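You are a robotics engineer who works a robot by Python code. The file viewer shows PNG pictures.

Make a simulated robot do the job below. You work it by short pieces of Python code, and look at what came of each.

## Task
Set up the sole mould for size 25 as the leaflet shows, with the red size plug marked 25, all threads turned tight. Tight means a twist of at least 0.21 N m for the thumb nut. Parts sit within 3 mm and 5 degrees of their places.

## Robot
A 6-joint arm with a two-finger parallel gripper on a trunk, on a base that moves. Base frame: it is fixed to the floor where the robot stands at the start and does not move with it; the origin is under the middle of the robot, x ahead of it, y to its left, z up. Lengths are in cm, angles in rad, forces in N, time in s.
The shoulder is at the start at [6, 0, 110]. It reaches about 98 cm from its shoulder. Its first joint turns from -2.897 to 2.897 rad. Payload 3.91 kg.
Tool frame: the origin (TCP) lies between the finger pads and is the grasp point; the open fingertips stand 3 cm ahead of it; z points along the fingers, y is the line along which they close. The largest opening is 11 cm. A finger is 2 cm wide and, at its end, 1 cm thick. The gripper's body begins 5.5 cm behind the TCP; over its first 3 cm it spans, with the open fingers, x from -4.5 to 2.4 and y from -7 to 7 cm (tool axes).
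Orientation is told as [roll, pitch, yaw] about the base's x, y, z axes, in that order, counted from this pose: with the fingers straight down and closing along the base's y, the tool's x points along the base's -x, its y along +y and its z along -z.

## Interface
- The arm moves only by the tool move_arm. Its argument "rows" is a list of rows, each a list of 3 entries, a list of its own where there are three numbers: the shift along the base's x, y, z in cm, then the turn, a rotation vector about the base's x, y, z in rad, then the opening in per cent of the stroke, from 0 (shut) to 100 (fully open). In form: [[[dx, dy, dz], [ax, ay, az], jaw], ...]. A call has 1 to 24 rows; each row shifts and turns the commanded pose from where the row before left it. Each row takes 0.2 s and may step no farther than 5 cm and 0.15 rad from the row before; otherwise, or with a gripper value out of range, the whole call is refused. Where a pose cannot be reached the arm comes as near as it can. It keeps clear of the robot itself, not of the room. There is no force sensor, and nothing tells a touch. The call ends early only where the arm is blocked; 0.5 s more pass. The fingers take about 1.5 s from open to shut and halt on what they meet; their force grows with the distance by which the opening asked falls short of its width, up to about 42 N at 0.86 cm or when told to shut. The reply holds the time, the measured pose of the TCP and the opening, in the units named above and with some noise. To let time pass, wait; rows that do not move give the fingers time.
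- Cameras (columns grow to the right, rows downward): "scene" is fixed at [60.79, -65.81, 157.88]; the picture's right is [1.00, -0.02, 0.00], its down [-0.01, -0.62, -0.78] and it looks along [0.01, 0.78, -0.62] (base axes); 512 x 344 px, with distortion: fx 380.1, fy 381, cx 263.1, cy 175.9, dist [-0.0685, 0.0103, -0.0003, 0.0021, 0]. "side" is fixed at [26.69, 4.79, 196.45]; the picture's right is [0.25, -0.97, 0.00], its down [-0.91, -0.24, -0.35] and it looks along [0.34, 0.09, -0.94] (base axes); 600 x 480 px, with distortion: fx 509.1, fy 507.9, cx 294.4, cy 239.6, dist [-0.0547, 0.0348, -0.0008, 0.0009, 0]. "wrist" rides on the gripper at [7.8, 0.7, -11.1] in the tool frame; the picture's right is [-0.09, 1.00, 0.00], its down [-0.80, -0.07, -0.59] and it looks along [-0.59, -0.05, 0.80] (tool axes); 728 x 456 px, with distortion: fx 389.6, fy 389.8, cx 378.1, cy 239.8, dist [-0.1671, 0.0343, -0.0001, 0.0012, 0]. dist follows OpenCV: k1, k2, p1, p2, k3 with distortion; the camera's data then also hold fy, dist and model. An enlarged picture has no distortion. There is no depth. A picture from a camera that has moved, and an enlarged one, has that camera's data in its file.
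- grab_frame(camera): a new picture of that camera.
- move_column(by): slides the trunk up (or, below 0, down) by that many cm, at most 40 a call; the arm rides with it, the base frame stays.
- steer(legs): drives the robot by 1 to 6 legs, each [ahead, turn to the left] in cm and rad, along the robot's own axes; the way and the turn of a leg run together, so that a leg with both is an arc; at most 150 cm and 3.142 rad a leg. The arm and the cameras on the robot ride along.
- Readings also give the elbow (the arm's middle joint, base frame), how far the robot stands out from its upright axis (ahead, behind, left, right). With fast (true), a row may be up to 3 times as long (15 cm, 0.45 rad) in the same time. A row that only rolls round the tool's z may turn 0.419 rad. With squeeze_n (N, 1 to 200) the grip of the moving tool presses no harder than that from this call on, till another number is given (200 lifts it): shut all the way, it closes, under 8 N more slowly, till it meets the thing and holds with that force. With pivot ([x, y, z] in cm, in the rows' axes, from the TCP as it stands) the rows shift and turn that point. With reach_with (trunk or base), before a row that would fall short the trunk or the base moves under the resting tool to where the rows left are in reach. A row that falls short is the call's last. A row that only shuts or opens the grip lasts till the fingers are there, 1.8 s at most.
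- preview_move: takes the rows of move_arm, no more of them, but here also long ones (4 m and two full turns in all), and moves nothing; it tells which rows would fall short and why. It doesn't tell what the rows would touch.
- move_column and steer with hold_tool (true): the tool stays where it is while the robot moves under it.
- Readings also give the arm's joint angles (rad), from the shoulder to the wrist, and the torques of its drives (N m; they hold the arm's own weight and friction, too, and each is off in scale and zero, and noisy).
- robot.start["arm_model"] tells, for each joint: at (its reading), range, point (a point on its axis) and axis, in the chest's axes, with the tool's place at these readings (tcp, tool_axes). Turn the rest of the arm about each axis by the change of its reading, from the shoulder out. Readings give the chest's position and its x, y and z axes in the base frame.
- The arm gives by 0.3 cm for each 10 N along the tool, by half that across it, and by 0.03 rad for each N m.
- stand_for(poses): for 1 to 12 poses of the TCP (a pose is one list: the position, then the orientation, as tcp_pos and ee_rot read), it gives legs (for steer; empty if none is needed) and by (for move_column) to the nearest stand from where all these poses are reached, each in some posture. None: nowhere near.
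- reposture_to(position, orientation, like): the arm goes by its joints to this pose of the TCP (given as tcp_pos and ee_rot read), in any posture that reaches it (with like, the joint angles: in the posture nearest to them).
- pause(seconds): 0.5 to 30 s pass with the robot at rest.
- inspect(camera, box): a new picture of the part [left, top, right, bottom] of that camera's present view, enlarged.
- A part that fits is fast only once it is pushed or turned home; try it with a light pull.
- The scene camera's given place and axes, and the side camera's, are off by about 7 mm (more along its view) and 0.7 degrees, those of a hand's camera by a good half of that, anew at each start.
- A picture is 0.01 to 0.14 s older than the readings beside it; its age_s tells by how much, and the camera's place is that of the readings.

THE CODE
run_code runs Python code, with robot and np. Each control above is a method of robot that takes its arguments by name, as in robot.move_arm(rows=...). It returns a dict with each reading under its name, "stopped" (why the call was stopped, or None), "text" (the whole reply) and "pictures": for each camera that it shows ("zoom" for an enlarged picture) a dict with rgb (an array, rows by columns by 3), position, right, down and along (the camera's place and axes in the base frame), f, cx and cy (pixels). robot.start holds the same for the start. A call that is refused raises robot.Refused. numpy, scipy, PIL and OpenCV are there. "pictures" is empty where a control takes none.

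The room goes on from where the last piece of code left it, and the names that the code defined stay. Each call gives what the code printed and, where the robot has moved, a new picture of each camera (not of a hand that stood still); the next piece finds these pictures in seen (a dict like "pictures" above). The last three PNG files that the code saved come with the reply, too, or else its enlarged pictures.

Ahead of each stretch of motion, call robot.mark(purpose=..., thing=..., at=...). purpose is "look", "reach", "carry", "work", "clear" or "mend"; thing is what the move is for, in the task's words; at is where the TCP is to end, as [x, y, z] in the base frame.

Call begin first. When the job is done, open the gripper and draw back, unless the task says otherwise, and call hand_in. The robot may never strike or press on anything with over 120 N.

Request:
begin()

```text
The code runs in /workdir/runs/start0.
time: 0.0
tcp_pos: [44.0, 2.72, 113.32]
ee_rot: [0.0, -0.001, 0.0]
opening: 11.0
joint angles: [-0.073, 0.019, 0.0, 2.101, 0.0, 1.023, 0.073]
joint torques: [-0.64, -9.17, 0.41, -7.71, -0.04, -0.06, -0.2]
elbow: [10.42, 0.39, 149.89]
trunk travel left (down, up): [-52.5, 8.5]
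robot x, y, heading: [0.13, 0.21, 0.002]
stands out: [48.6, 26.0, 27.4, 26.3]
chest position: [0.22, 0.06, 109.97]
chest axes: [[1.0, 0.0, -0.0001], [0.0, 1.0, 0.0], [0.0001, 0.0, 1.0]]
at 0 s; pictures: scene, wrist, side
```

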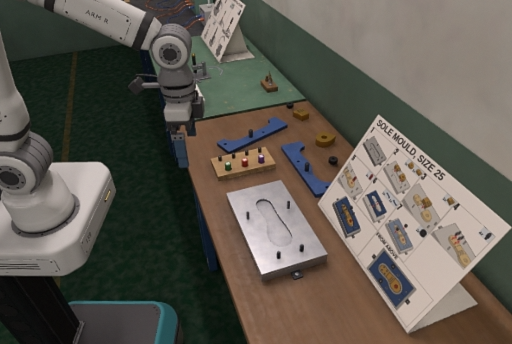

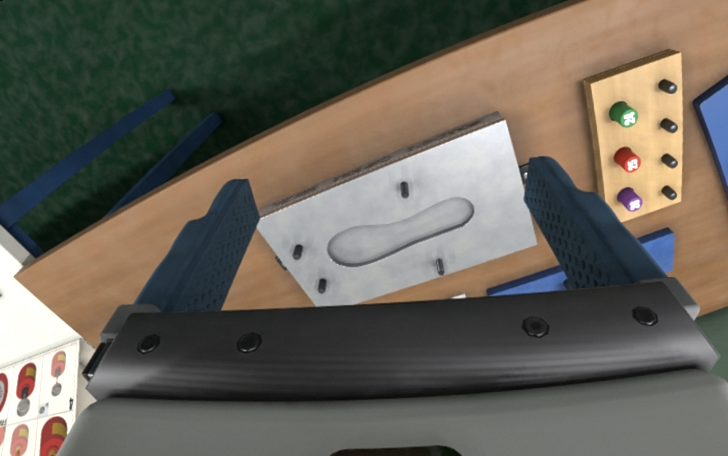

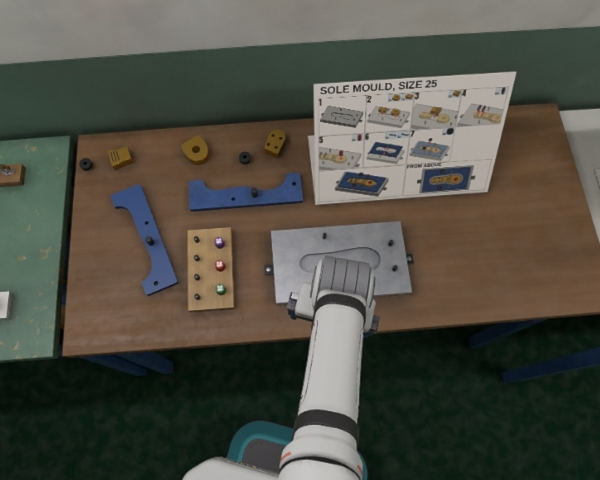

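```python
from PIL import Image
import cv2
print(robot.start.keys())
print(robot.start['arm_model'])
def sv(r,name,k='zoom'):
    Image.fromarray(r['pictures'][k]['rgb']).save(name)
r=robot.inspect(camera='side',box=[305,65,525,210]); sv(r,'a.png'); print(r['text'])
r=robot.inspect(camera='scene',box=[315,110,512,335]); sv(r,'b.png'); print(r['pictures']['zoom']['rgb'].shape)
```

```text
dict_keys(['stopped', 'text', 'time', 'tcp_pos', 'ee_rot', 'opening', 'joint angles', 'joint torques', 'elbow', 'trunk travel left (down, up)', 'robot x, y, heading', 'stands out', 'chest position', 'chest axes', 'pictures', 'arm_model'])
{'at': [-0.07348, 0.01902, 0.0, 2.1005, -0.00017, 1.02206, 0.07348], 'range': [[-2.86234, 2.86234], [-1.46608, 2.05949], [0.0, 0.0], [0.03491, 2.56563], [-2.86234, 2.86234], [-2.00713, 2.00713], [-3.00197, 3.00197]], 'point': [[5.99, 0.0, -15.98], [5.99, 0.0, 0.02], [6.22, 0.01, 12.01], [10.52, 0.33, 39.94], [22.56, 1.22, 36.99], [43.97, 2.79, 23.86], [43.97, 2.79, 16.86]], 'axis': [[0.0001, 0.0, -1.0], [-0.0734, 0.9973, 0.0], [0.0, 0.0, 0.0], [-0.0734, 0.9973, 0.0], [0.8509, 0.0626, -0.5216], [-0.0735, 0.9973, -0.0001], [0.0001, -0.0001, -1.0]], 'slides': [False, False, False, False, False, False, False], 'tcp': [43.97, 2.79, 3.36], 'tool_axes': [[-1.0, 0.0, -0.0001], [0.0, 1.0, -0.0001], [0.0001, -0.0001, -1.0]]}
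2.69 times; it has an f, cx and cy of its own
(346, 512, 3)
at 0 s; pictures: a.png, b.png
```

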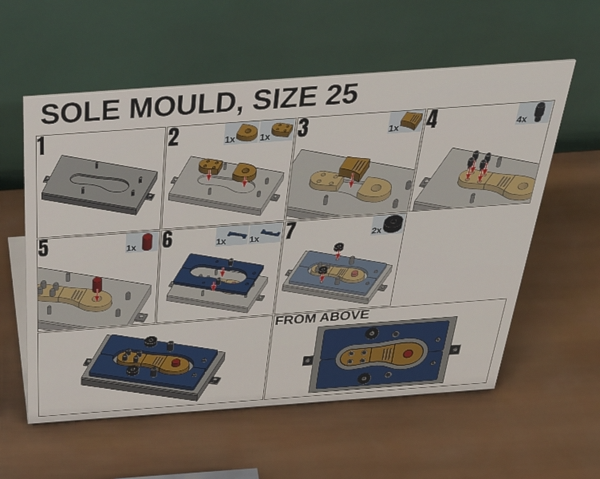

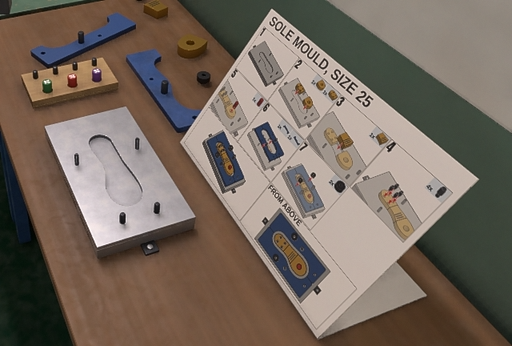

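```python
def zs(cam,box,name,scale=1.5):
    r=robot.inspect(camera=cam,box=box)
    p=r['pictures']['zoom']
    im=Image.fromarray(p['rgb'])
    if scale!=1: im=im.resize((int(im.width*scale),int(im.height*scale)),Image.LANCZOS)
    im.save(name)
    return p
zs('side',[315,88,415,168],'a.png',2)
zs('side',[400,85,505,165],'b.png',2)
zs('side',[400,140,500,220],'c.png',2)
```

```text
at 0 s; pictures: a.png, b.png, c.png
```

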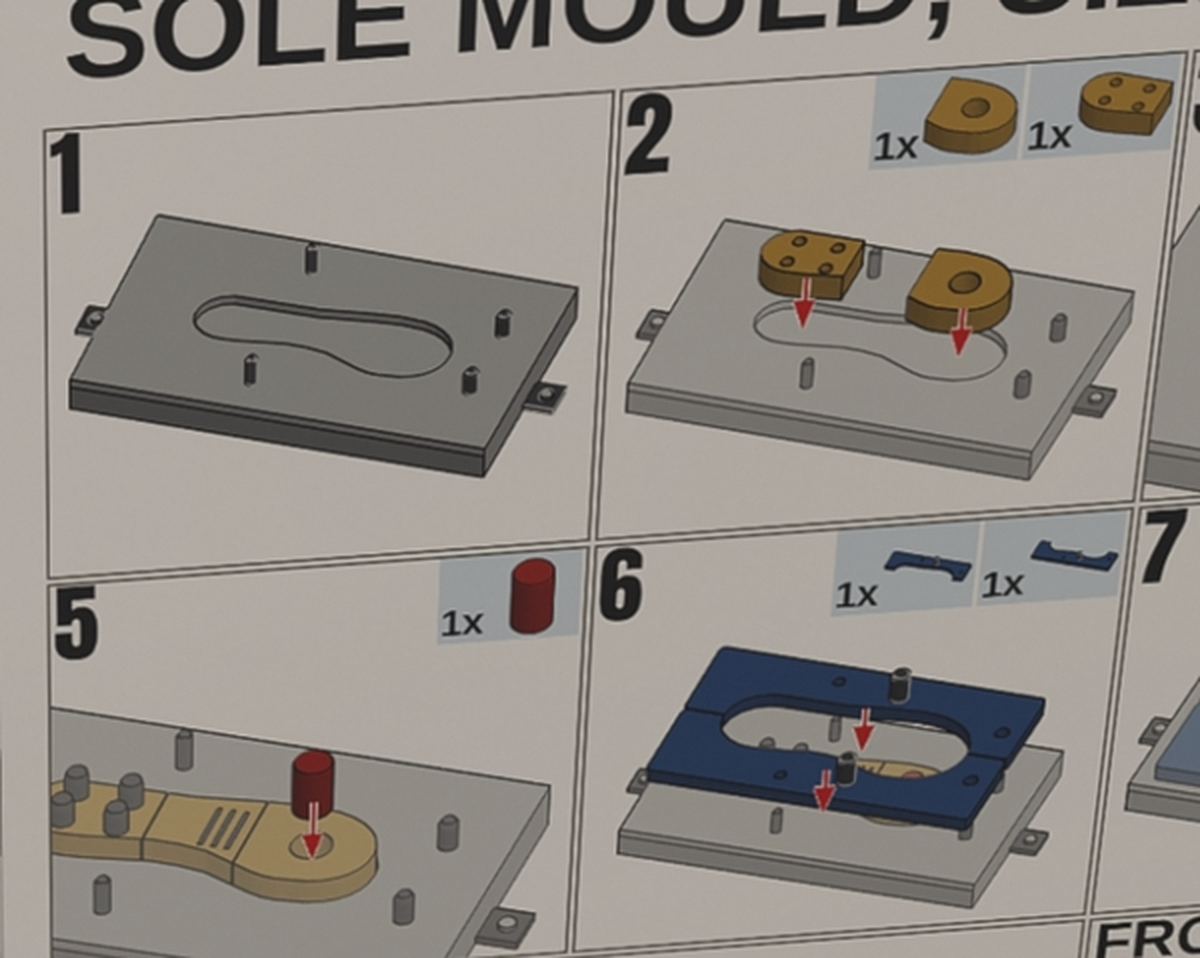

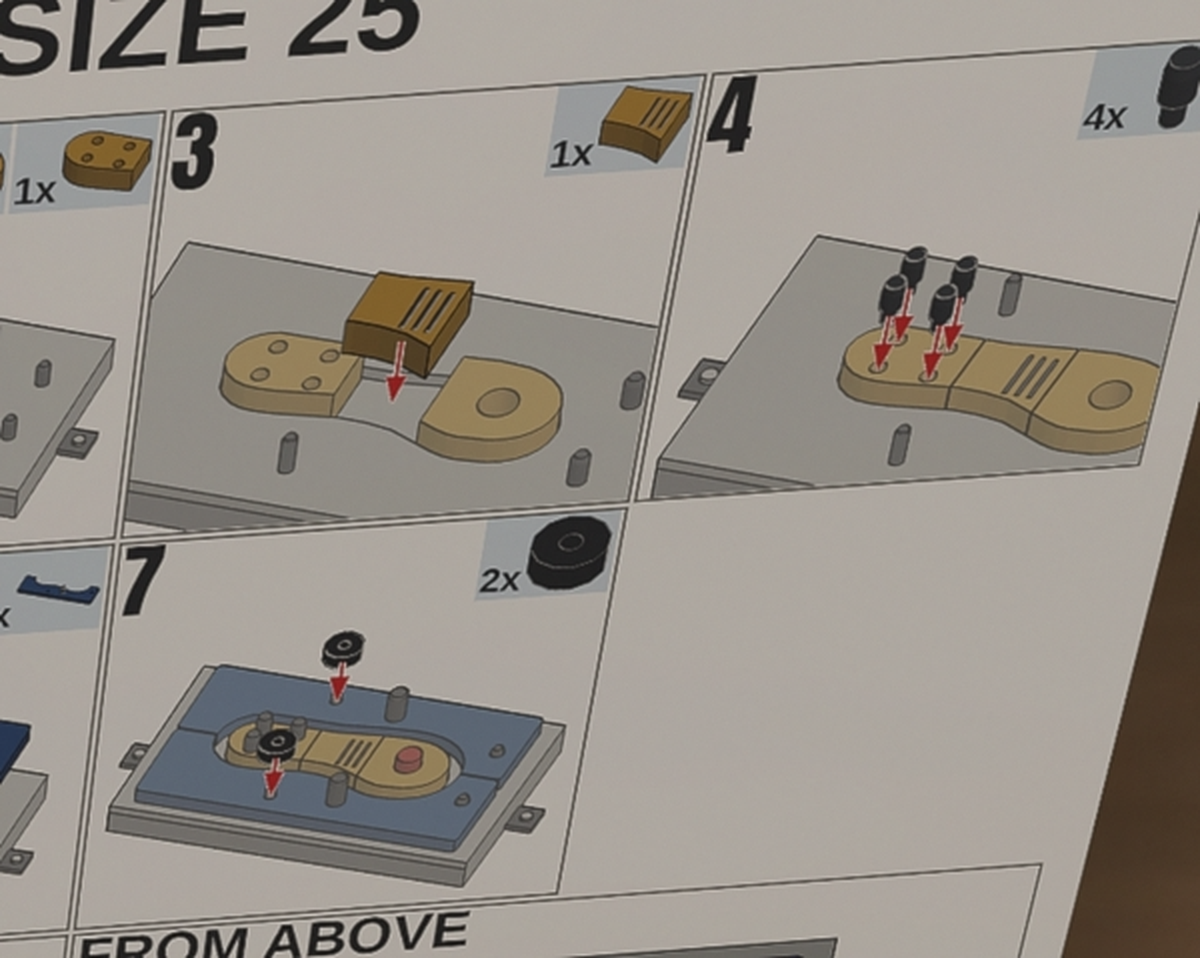

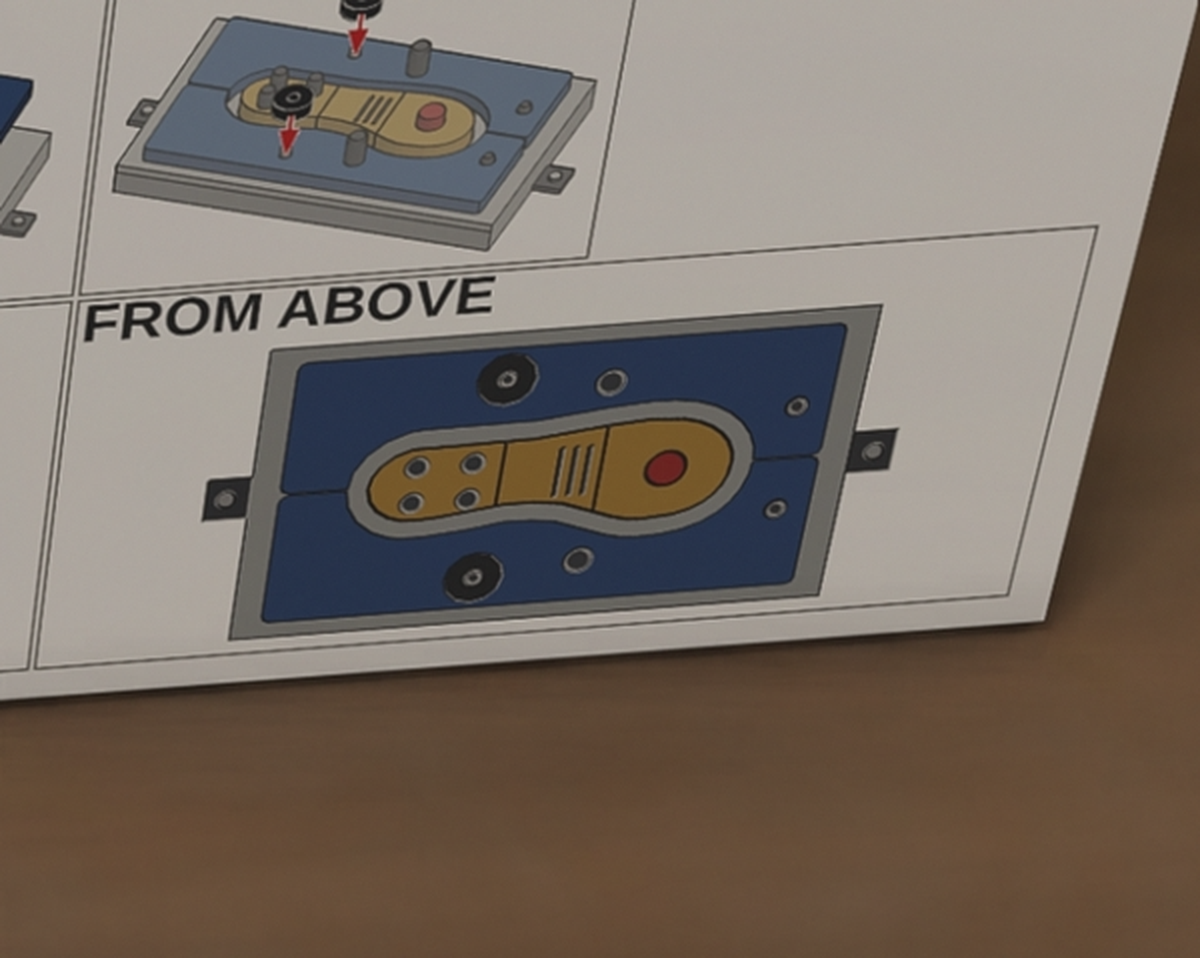

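```python
zs('side',[70,120,190,216],'a.png',2)
zs('side',[175,115,305,219],'b.png',2)
zs('side',[100,190,250,310],'c.png',2)
```

```text
at 0 s; pictures: a.png, b.png, c.png
```

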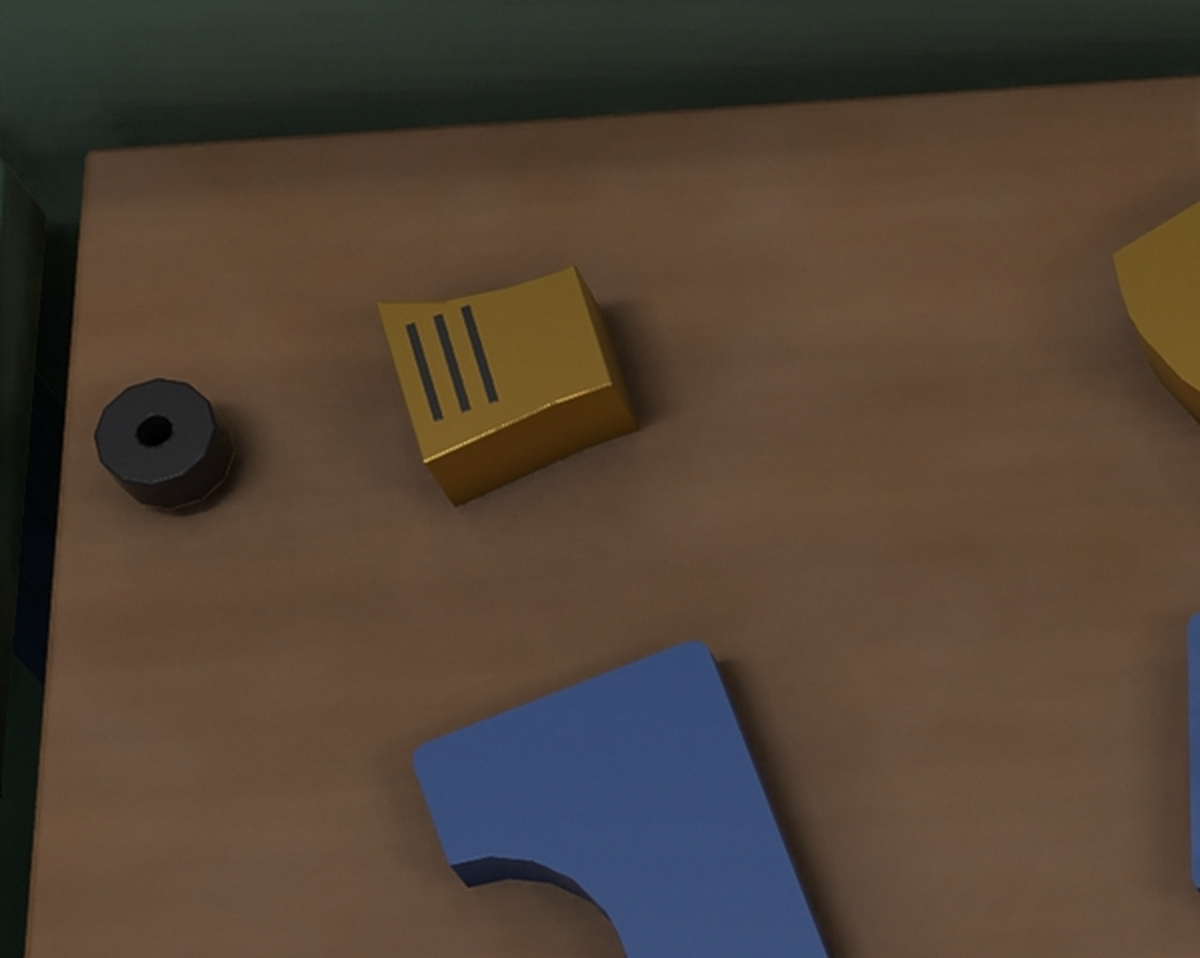

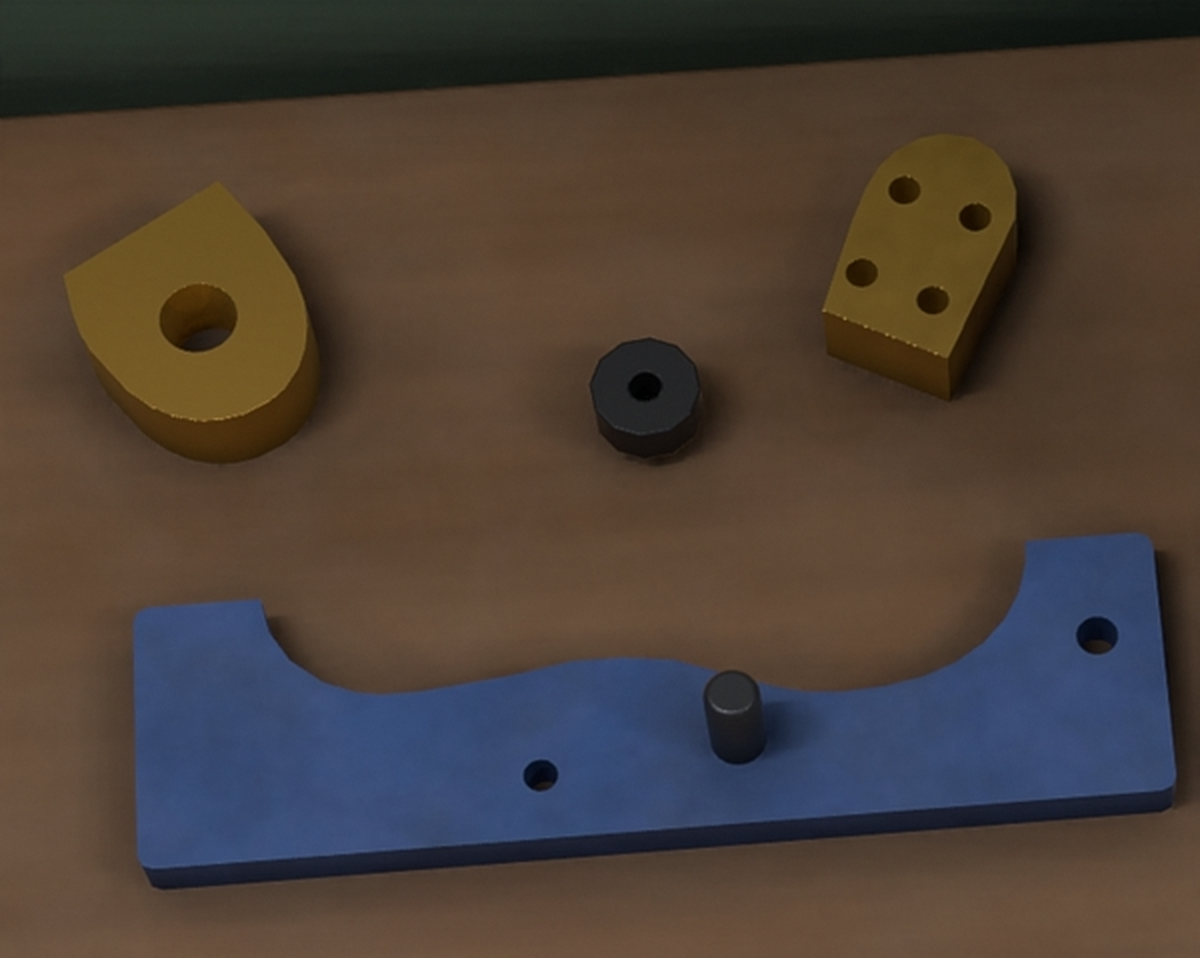

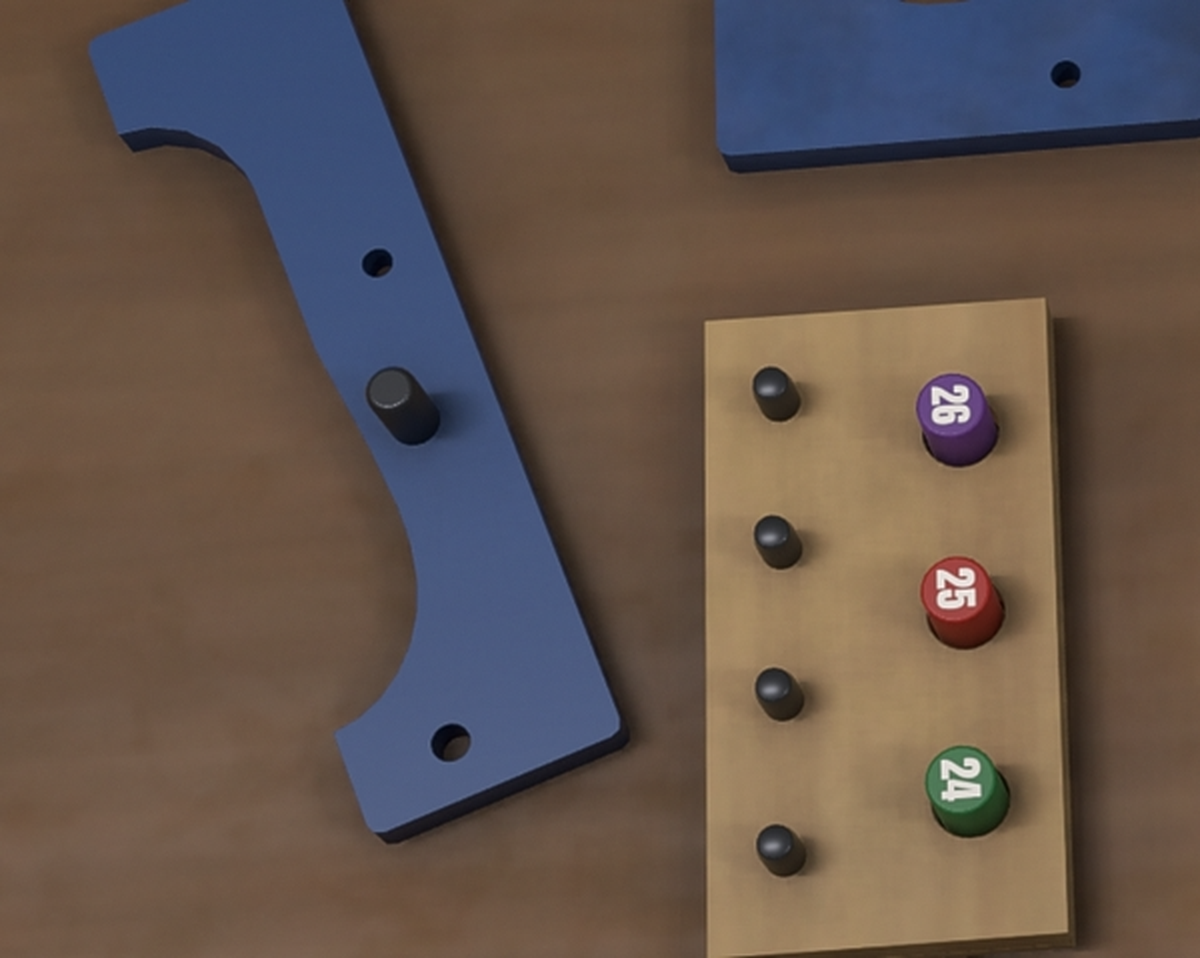

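```python
zs('side',[255,205,425,325],'a.png',2)
zs('scene',[215,170,340,290],'b.png',2.5)
zs('wrist',[245,100,555,320],'c.png',2)
```

```text
at 0 s; pictures: a.png, b.png, c.png
```

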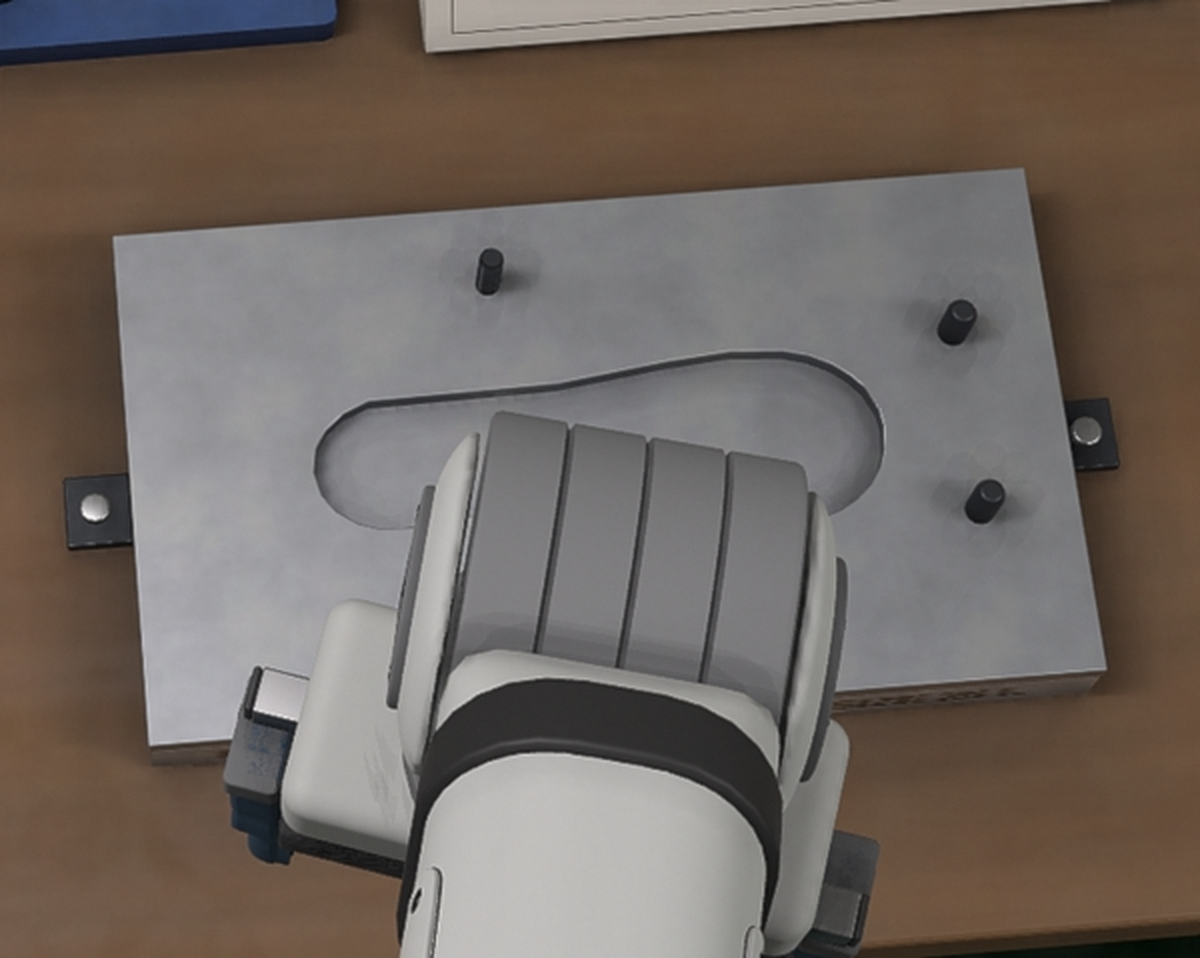

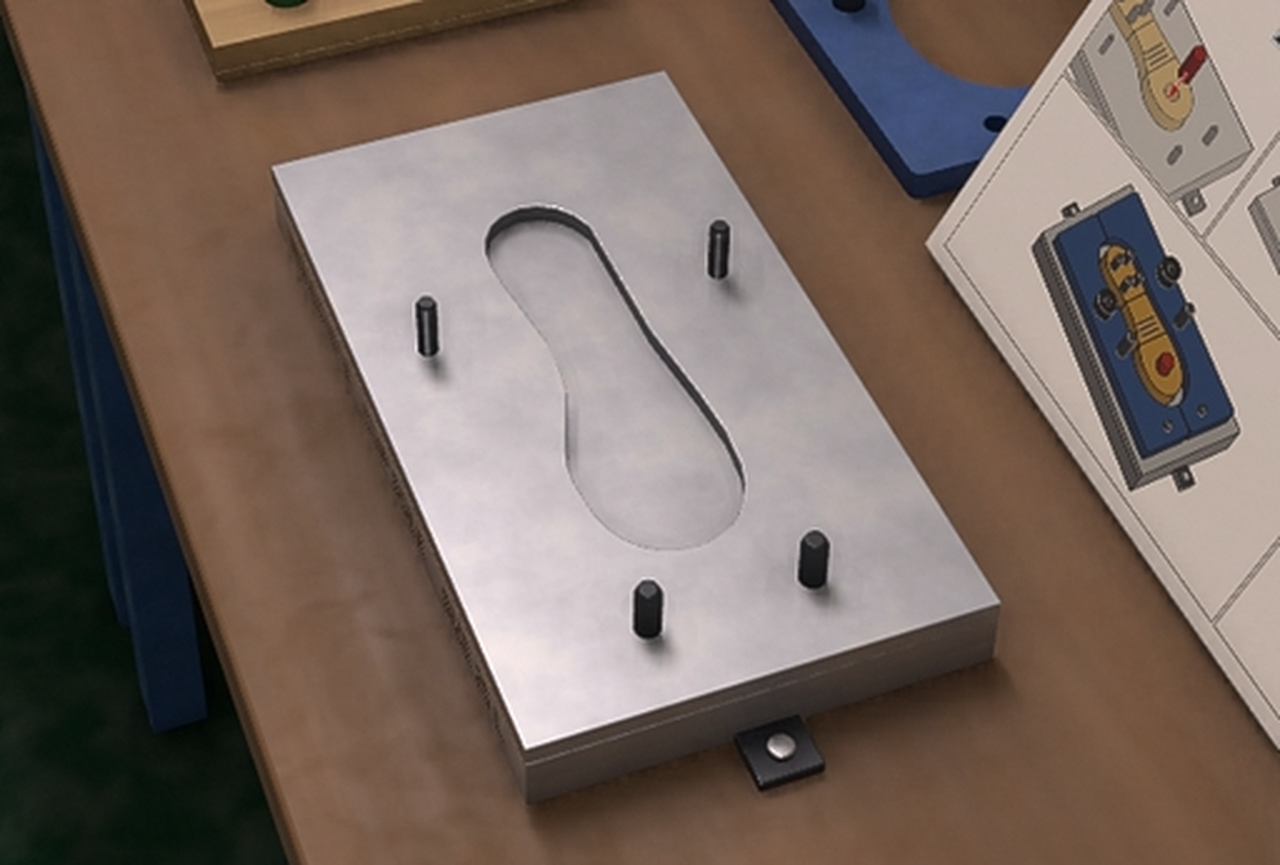

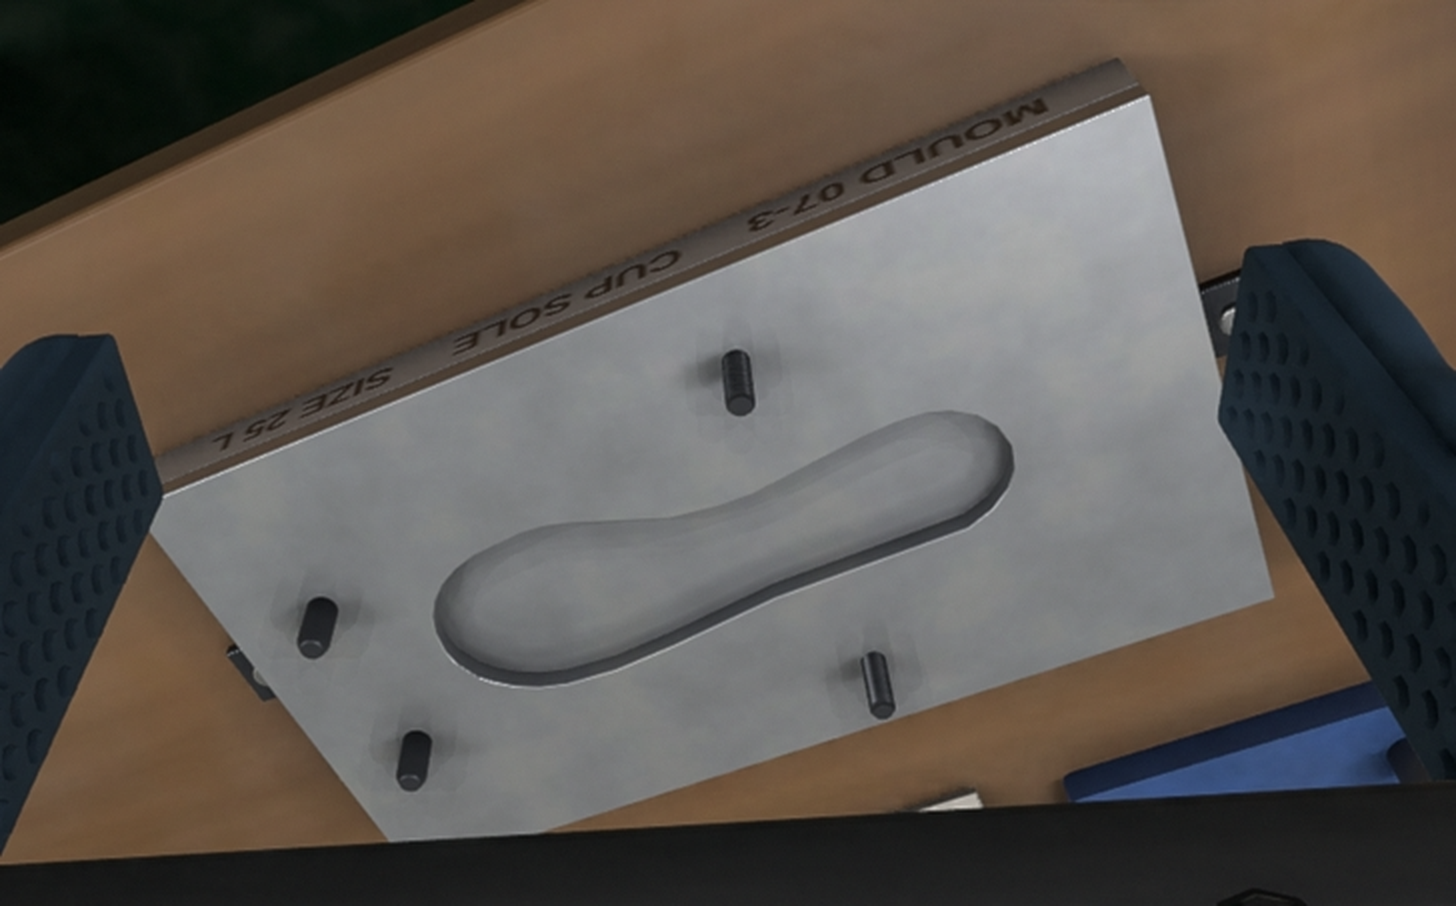

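```python
from scipy.spatial.transform import Rotation as Rot
from scipy.optimize import least_squares
np.set_printoptions(precision=3,suppress=True,linewidth=160)
Z={}
def zoom(key,cam,box,scale=2,name=None):
    r=robot.inspect(camera=cam,box=box)
    p=dict(r['pictures']['zoom']); p['cam']=cam; p['scale']=scale
    p['read']={k:v for k,v in r.items() if k not in('pictures',)}
    Z[key]=p
    im=Image.fromarray(p['rgb'])
    im=im.resize((int(im.width*scale),int(im.height*scale)),Image.LANCZOS)
    if name: im.save(name)
    return p
p=zoom('side_base','side',[255,205,425,325],2)
print({k:v for k,v in p.items() if k!='rgb'})
p=zoom('scene_base','scene',[215,170,340,290],2.5)
print({k:v for k,v in p.items() if k!='rgb'})
p=zoom('wrist_base','wrist',[245,100,555,320],2)
print({k:v for k,v in p.items() if k!='rgb'})
for k,p in robot.start['pictures'].items(): print(k,{k:v for k,v in p.items() if k!='rgb'})
```

```text
{'position': array([ 26.69,   4.79, 196.45]), 'right': array([ 0.252, -0.968,  0.   ]), 'down': array([-0.908, -0.236, -0.347]), 'along': array([ 0.336,  0.087, -0.938]), 'f': 1790.1, 'cx': 138.8, 'cy': 149.0, 'age_s': 0.067, 'cam': 'side', 'scale': 2, 'read': {'stopped': None, 'text': '3.52 times; it has an f, cx and cy of its own', '3.52 times; it has an f, cx and cy of its own': ''}}
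{'position': array([ 60.79, -65.81, 157.88]), 'right': array([ 1.   , -0.016,  0.   ]), 'down': array([-0.01 , -0.623, -0.782]), 'along': array([ 0.012,  0.782, -0.623]), 'f': 1088.6, 'cx': 214.6, 'cy': 16.8, 'age_s': 0.066, 'cam': 'scene', 'scale': 2.5, 'read': {'stopped': None, 'text': '2.86 times; it has an f, cx and cy of its own', '2.86 times; it has an f, cx and cy of its own': ''}}
{'position': array([ 36.15,   3.32, 124.51]), 'right': array([0.087, 0.996, 0.   ]), 'down': array([ 0.8  , -0.07 ,  0.596]), 'along': array([ 0.594, -0.052, -0.803]), 'f': 762.2, 'cx': 316.9, 'cy': 289.7, 'age_s': 0.018, 'cam': 'wrist', 'scale': 2, 'read': {'stopped': None, 'text': '1.96 times; it has an f, cx and cy of its own', '1.96 times; it has an f, cx and cy of its own': ''}}
scene {'position': array([ 60.79, -65.81, 157.88]), 'right': array([ 1.   , -0.016,  0.   ]), 'down': array([-0.01 , -0.623, -0.782]), 'along': array([ 0.012,  0.782, -0.623]), 'f': 380.1, 'cx': 263.1, 'cy': 175.9, 'fy': 381.0, 'dist': array([-0.069,  0.01 , -0.   ,  0.002,  0.   ]), 'model': 'radial', 'age_s': 0.066}
wrist {'position': array([ 36.15,   3.32, 124.51]), 'right': array([0.087, 0.996, 0.   ]), 'down': array([ 0.8  , -0.07 ,  0.596]), 'along': array([ 0.594, -0.052, -0.803]), 'f': 389.6, 'cx': 378.1, 'cy': 239.8, 'fy': 389.8, 'dist': array([-0.167,  0.034, -0.   ,  0.001,  0.   ]), 'model': 'radial', 'age_s': 0.018}
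side {'position': array([ 26.69,   4.79, 196.45]), 'right': array([ 0.252, -0.968,  0.   ]), 'down': array([-0.908, -0.236, -0.347]), 'along': array([ 0.336,  0.087, -0.938]), 'f': 509.1, 'cx': 294.4, 'cy': 239.6, 'fy': 507.9, 'dist': array([-0.055,  0.035, -0.001,  0.001,  0.   ]), 'model': 'radial', 'age_s': 0.067}
at 0 s; pictures: 013_zoom.png, 014_zoom.png, 015_zoom.png
```

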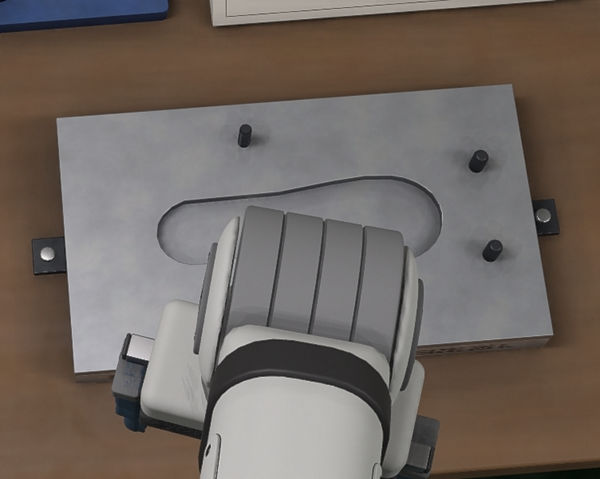

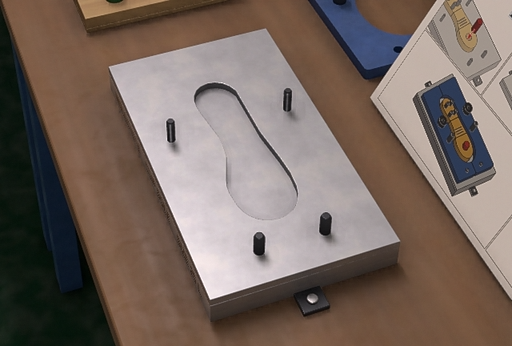

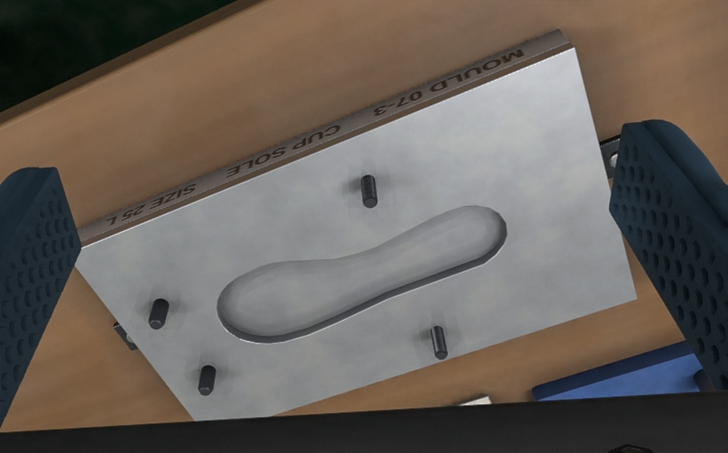

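```python
def Rcam(p):
    R=np.array([p['right'],p['down'],p['along']],float)
    U,S,Vt=np.linalg.svd(R); return U@Vt
def ray(p,uv,scaled=True):
    s=p.get('scale',1) if scaled else 1
    u=(uv[0]+0.5)/s-0.5; v=(uv[1]+0.5)/s-0.5
    d=Rcam(p).T@np.array([(u-p['cx'])/p['f'],(v-p['cy'])/p['f'],1])
    return np.array(p['position'],float),d/np.linalg.norm(d)
def tri(rays):
    A=np.zeros((3,3));b=np.zeros(3)
    for o,d in rays:
        M=np.eye(3)-np.outer(d,d);A+=M;b+=M@o
    X=np.linalg.solve(A,b)
    return X,[float(np.linalg.norm(np.cross(X-o,d))) for o,d in rays]
def onz(r,z):
    o,d=r; return o+d*(z-o[2])/d[2]
obs={
'cFL':{'side_base':(113,236),'scene_base':(665,71),'wrist_base':(1274,598)},
'cFR':{'side_base':(1024,168),'scene_base':(1000,603)},
'cNR':{'side_base':(1106,669),'scene_base':(526,750),'wrist_base':(163,494)},
'cNL':{'side_base':(149,745),'scene_base':(272,167),'wrist_base':(1149,96)},
'sF':{'side_base':(491,257),'scene_base':(720,226),'wrist_base':(882,709)},
'sN':{'scene_base':(427,302),'wrist_base':(740,405)},
'dF':{'side_base':(962,308),'scene_base':(815,537),'wrist_base':(411,782)},
'dN':{'side_base':(991,488),'scene_base':(648,586),'wrist_base':(313,649)},
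}
for k,o in obs.items():
    print(k,*tri([ray(Z[c],uv) for c,uv in o.items()]))
zoom('scene_p1','scene',[200,115,300,185],2.5,'a.png')
zoom('scene_p2','scene',[270,95,370,200],2.5,'b.png')
zoom('wrist_p1','wrist',[570,35,728,235],2,'c.png');
```

```text
cFL [66.986 20.958 86.673] [0.2615215531802097, 0.630382178566039, 0.3798069765420144]
cFR [76.634 -7.575 87.566] [0.34047640640885385, 0.3404764064088442]
cNR [ 60.609 -12.939  86.591] [0.4164860514641731, 0.8554441126636169, 0.6950721693516035]
cNL [50.85  15.348 86.504] [0.2817248117866533, 0.8527143493904759, 0.5776409672287317]
sF [68.305  8.533 89.31 ] [0.16331523970512984, 0.6463022422809711, 0.5153780934974073]
sN [57.407  4.694 89.273] [0.7135875633326416, 0.7135875633326385]
dF [70.354 -6.48  89.201] [0.10478950945429702, 0.6753275838699935, 0.6382460087706804]
dN [64.684 -8.458 89.206] [0.10384054374315849, 0.7427800937448573, 0.6742613166196538]
at 0 s; pictures: a.png, b.png, c.png
```

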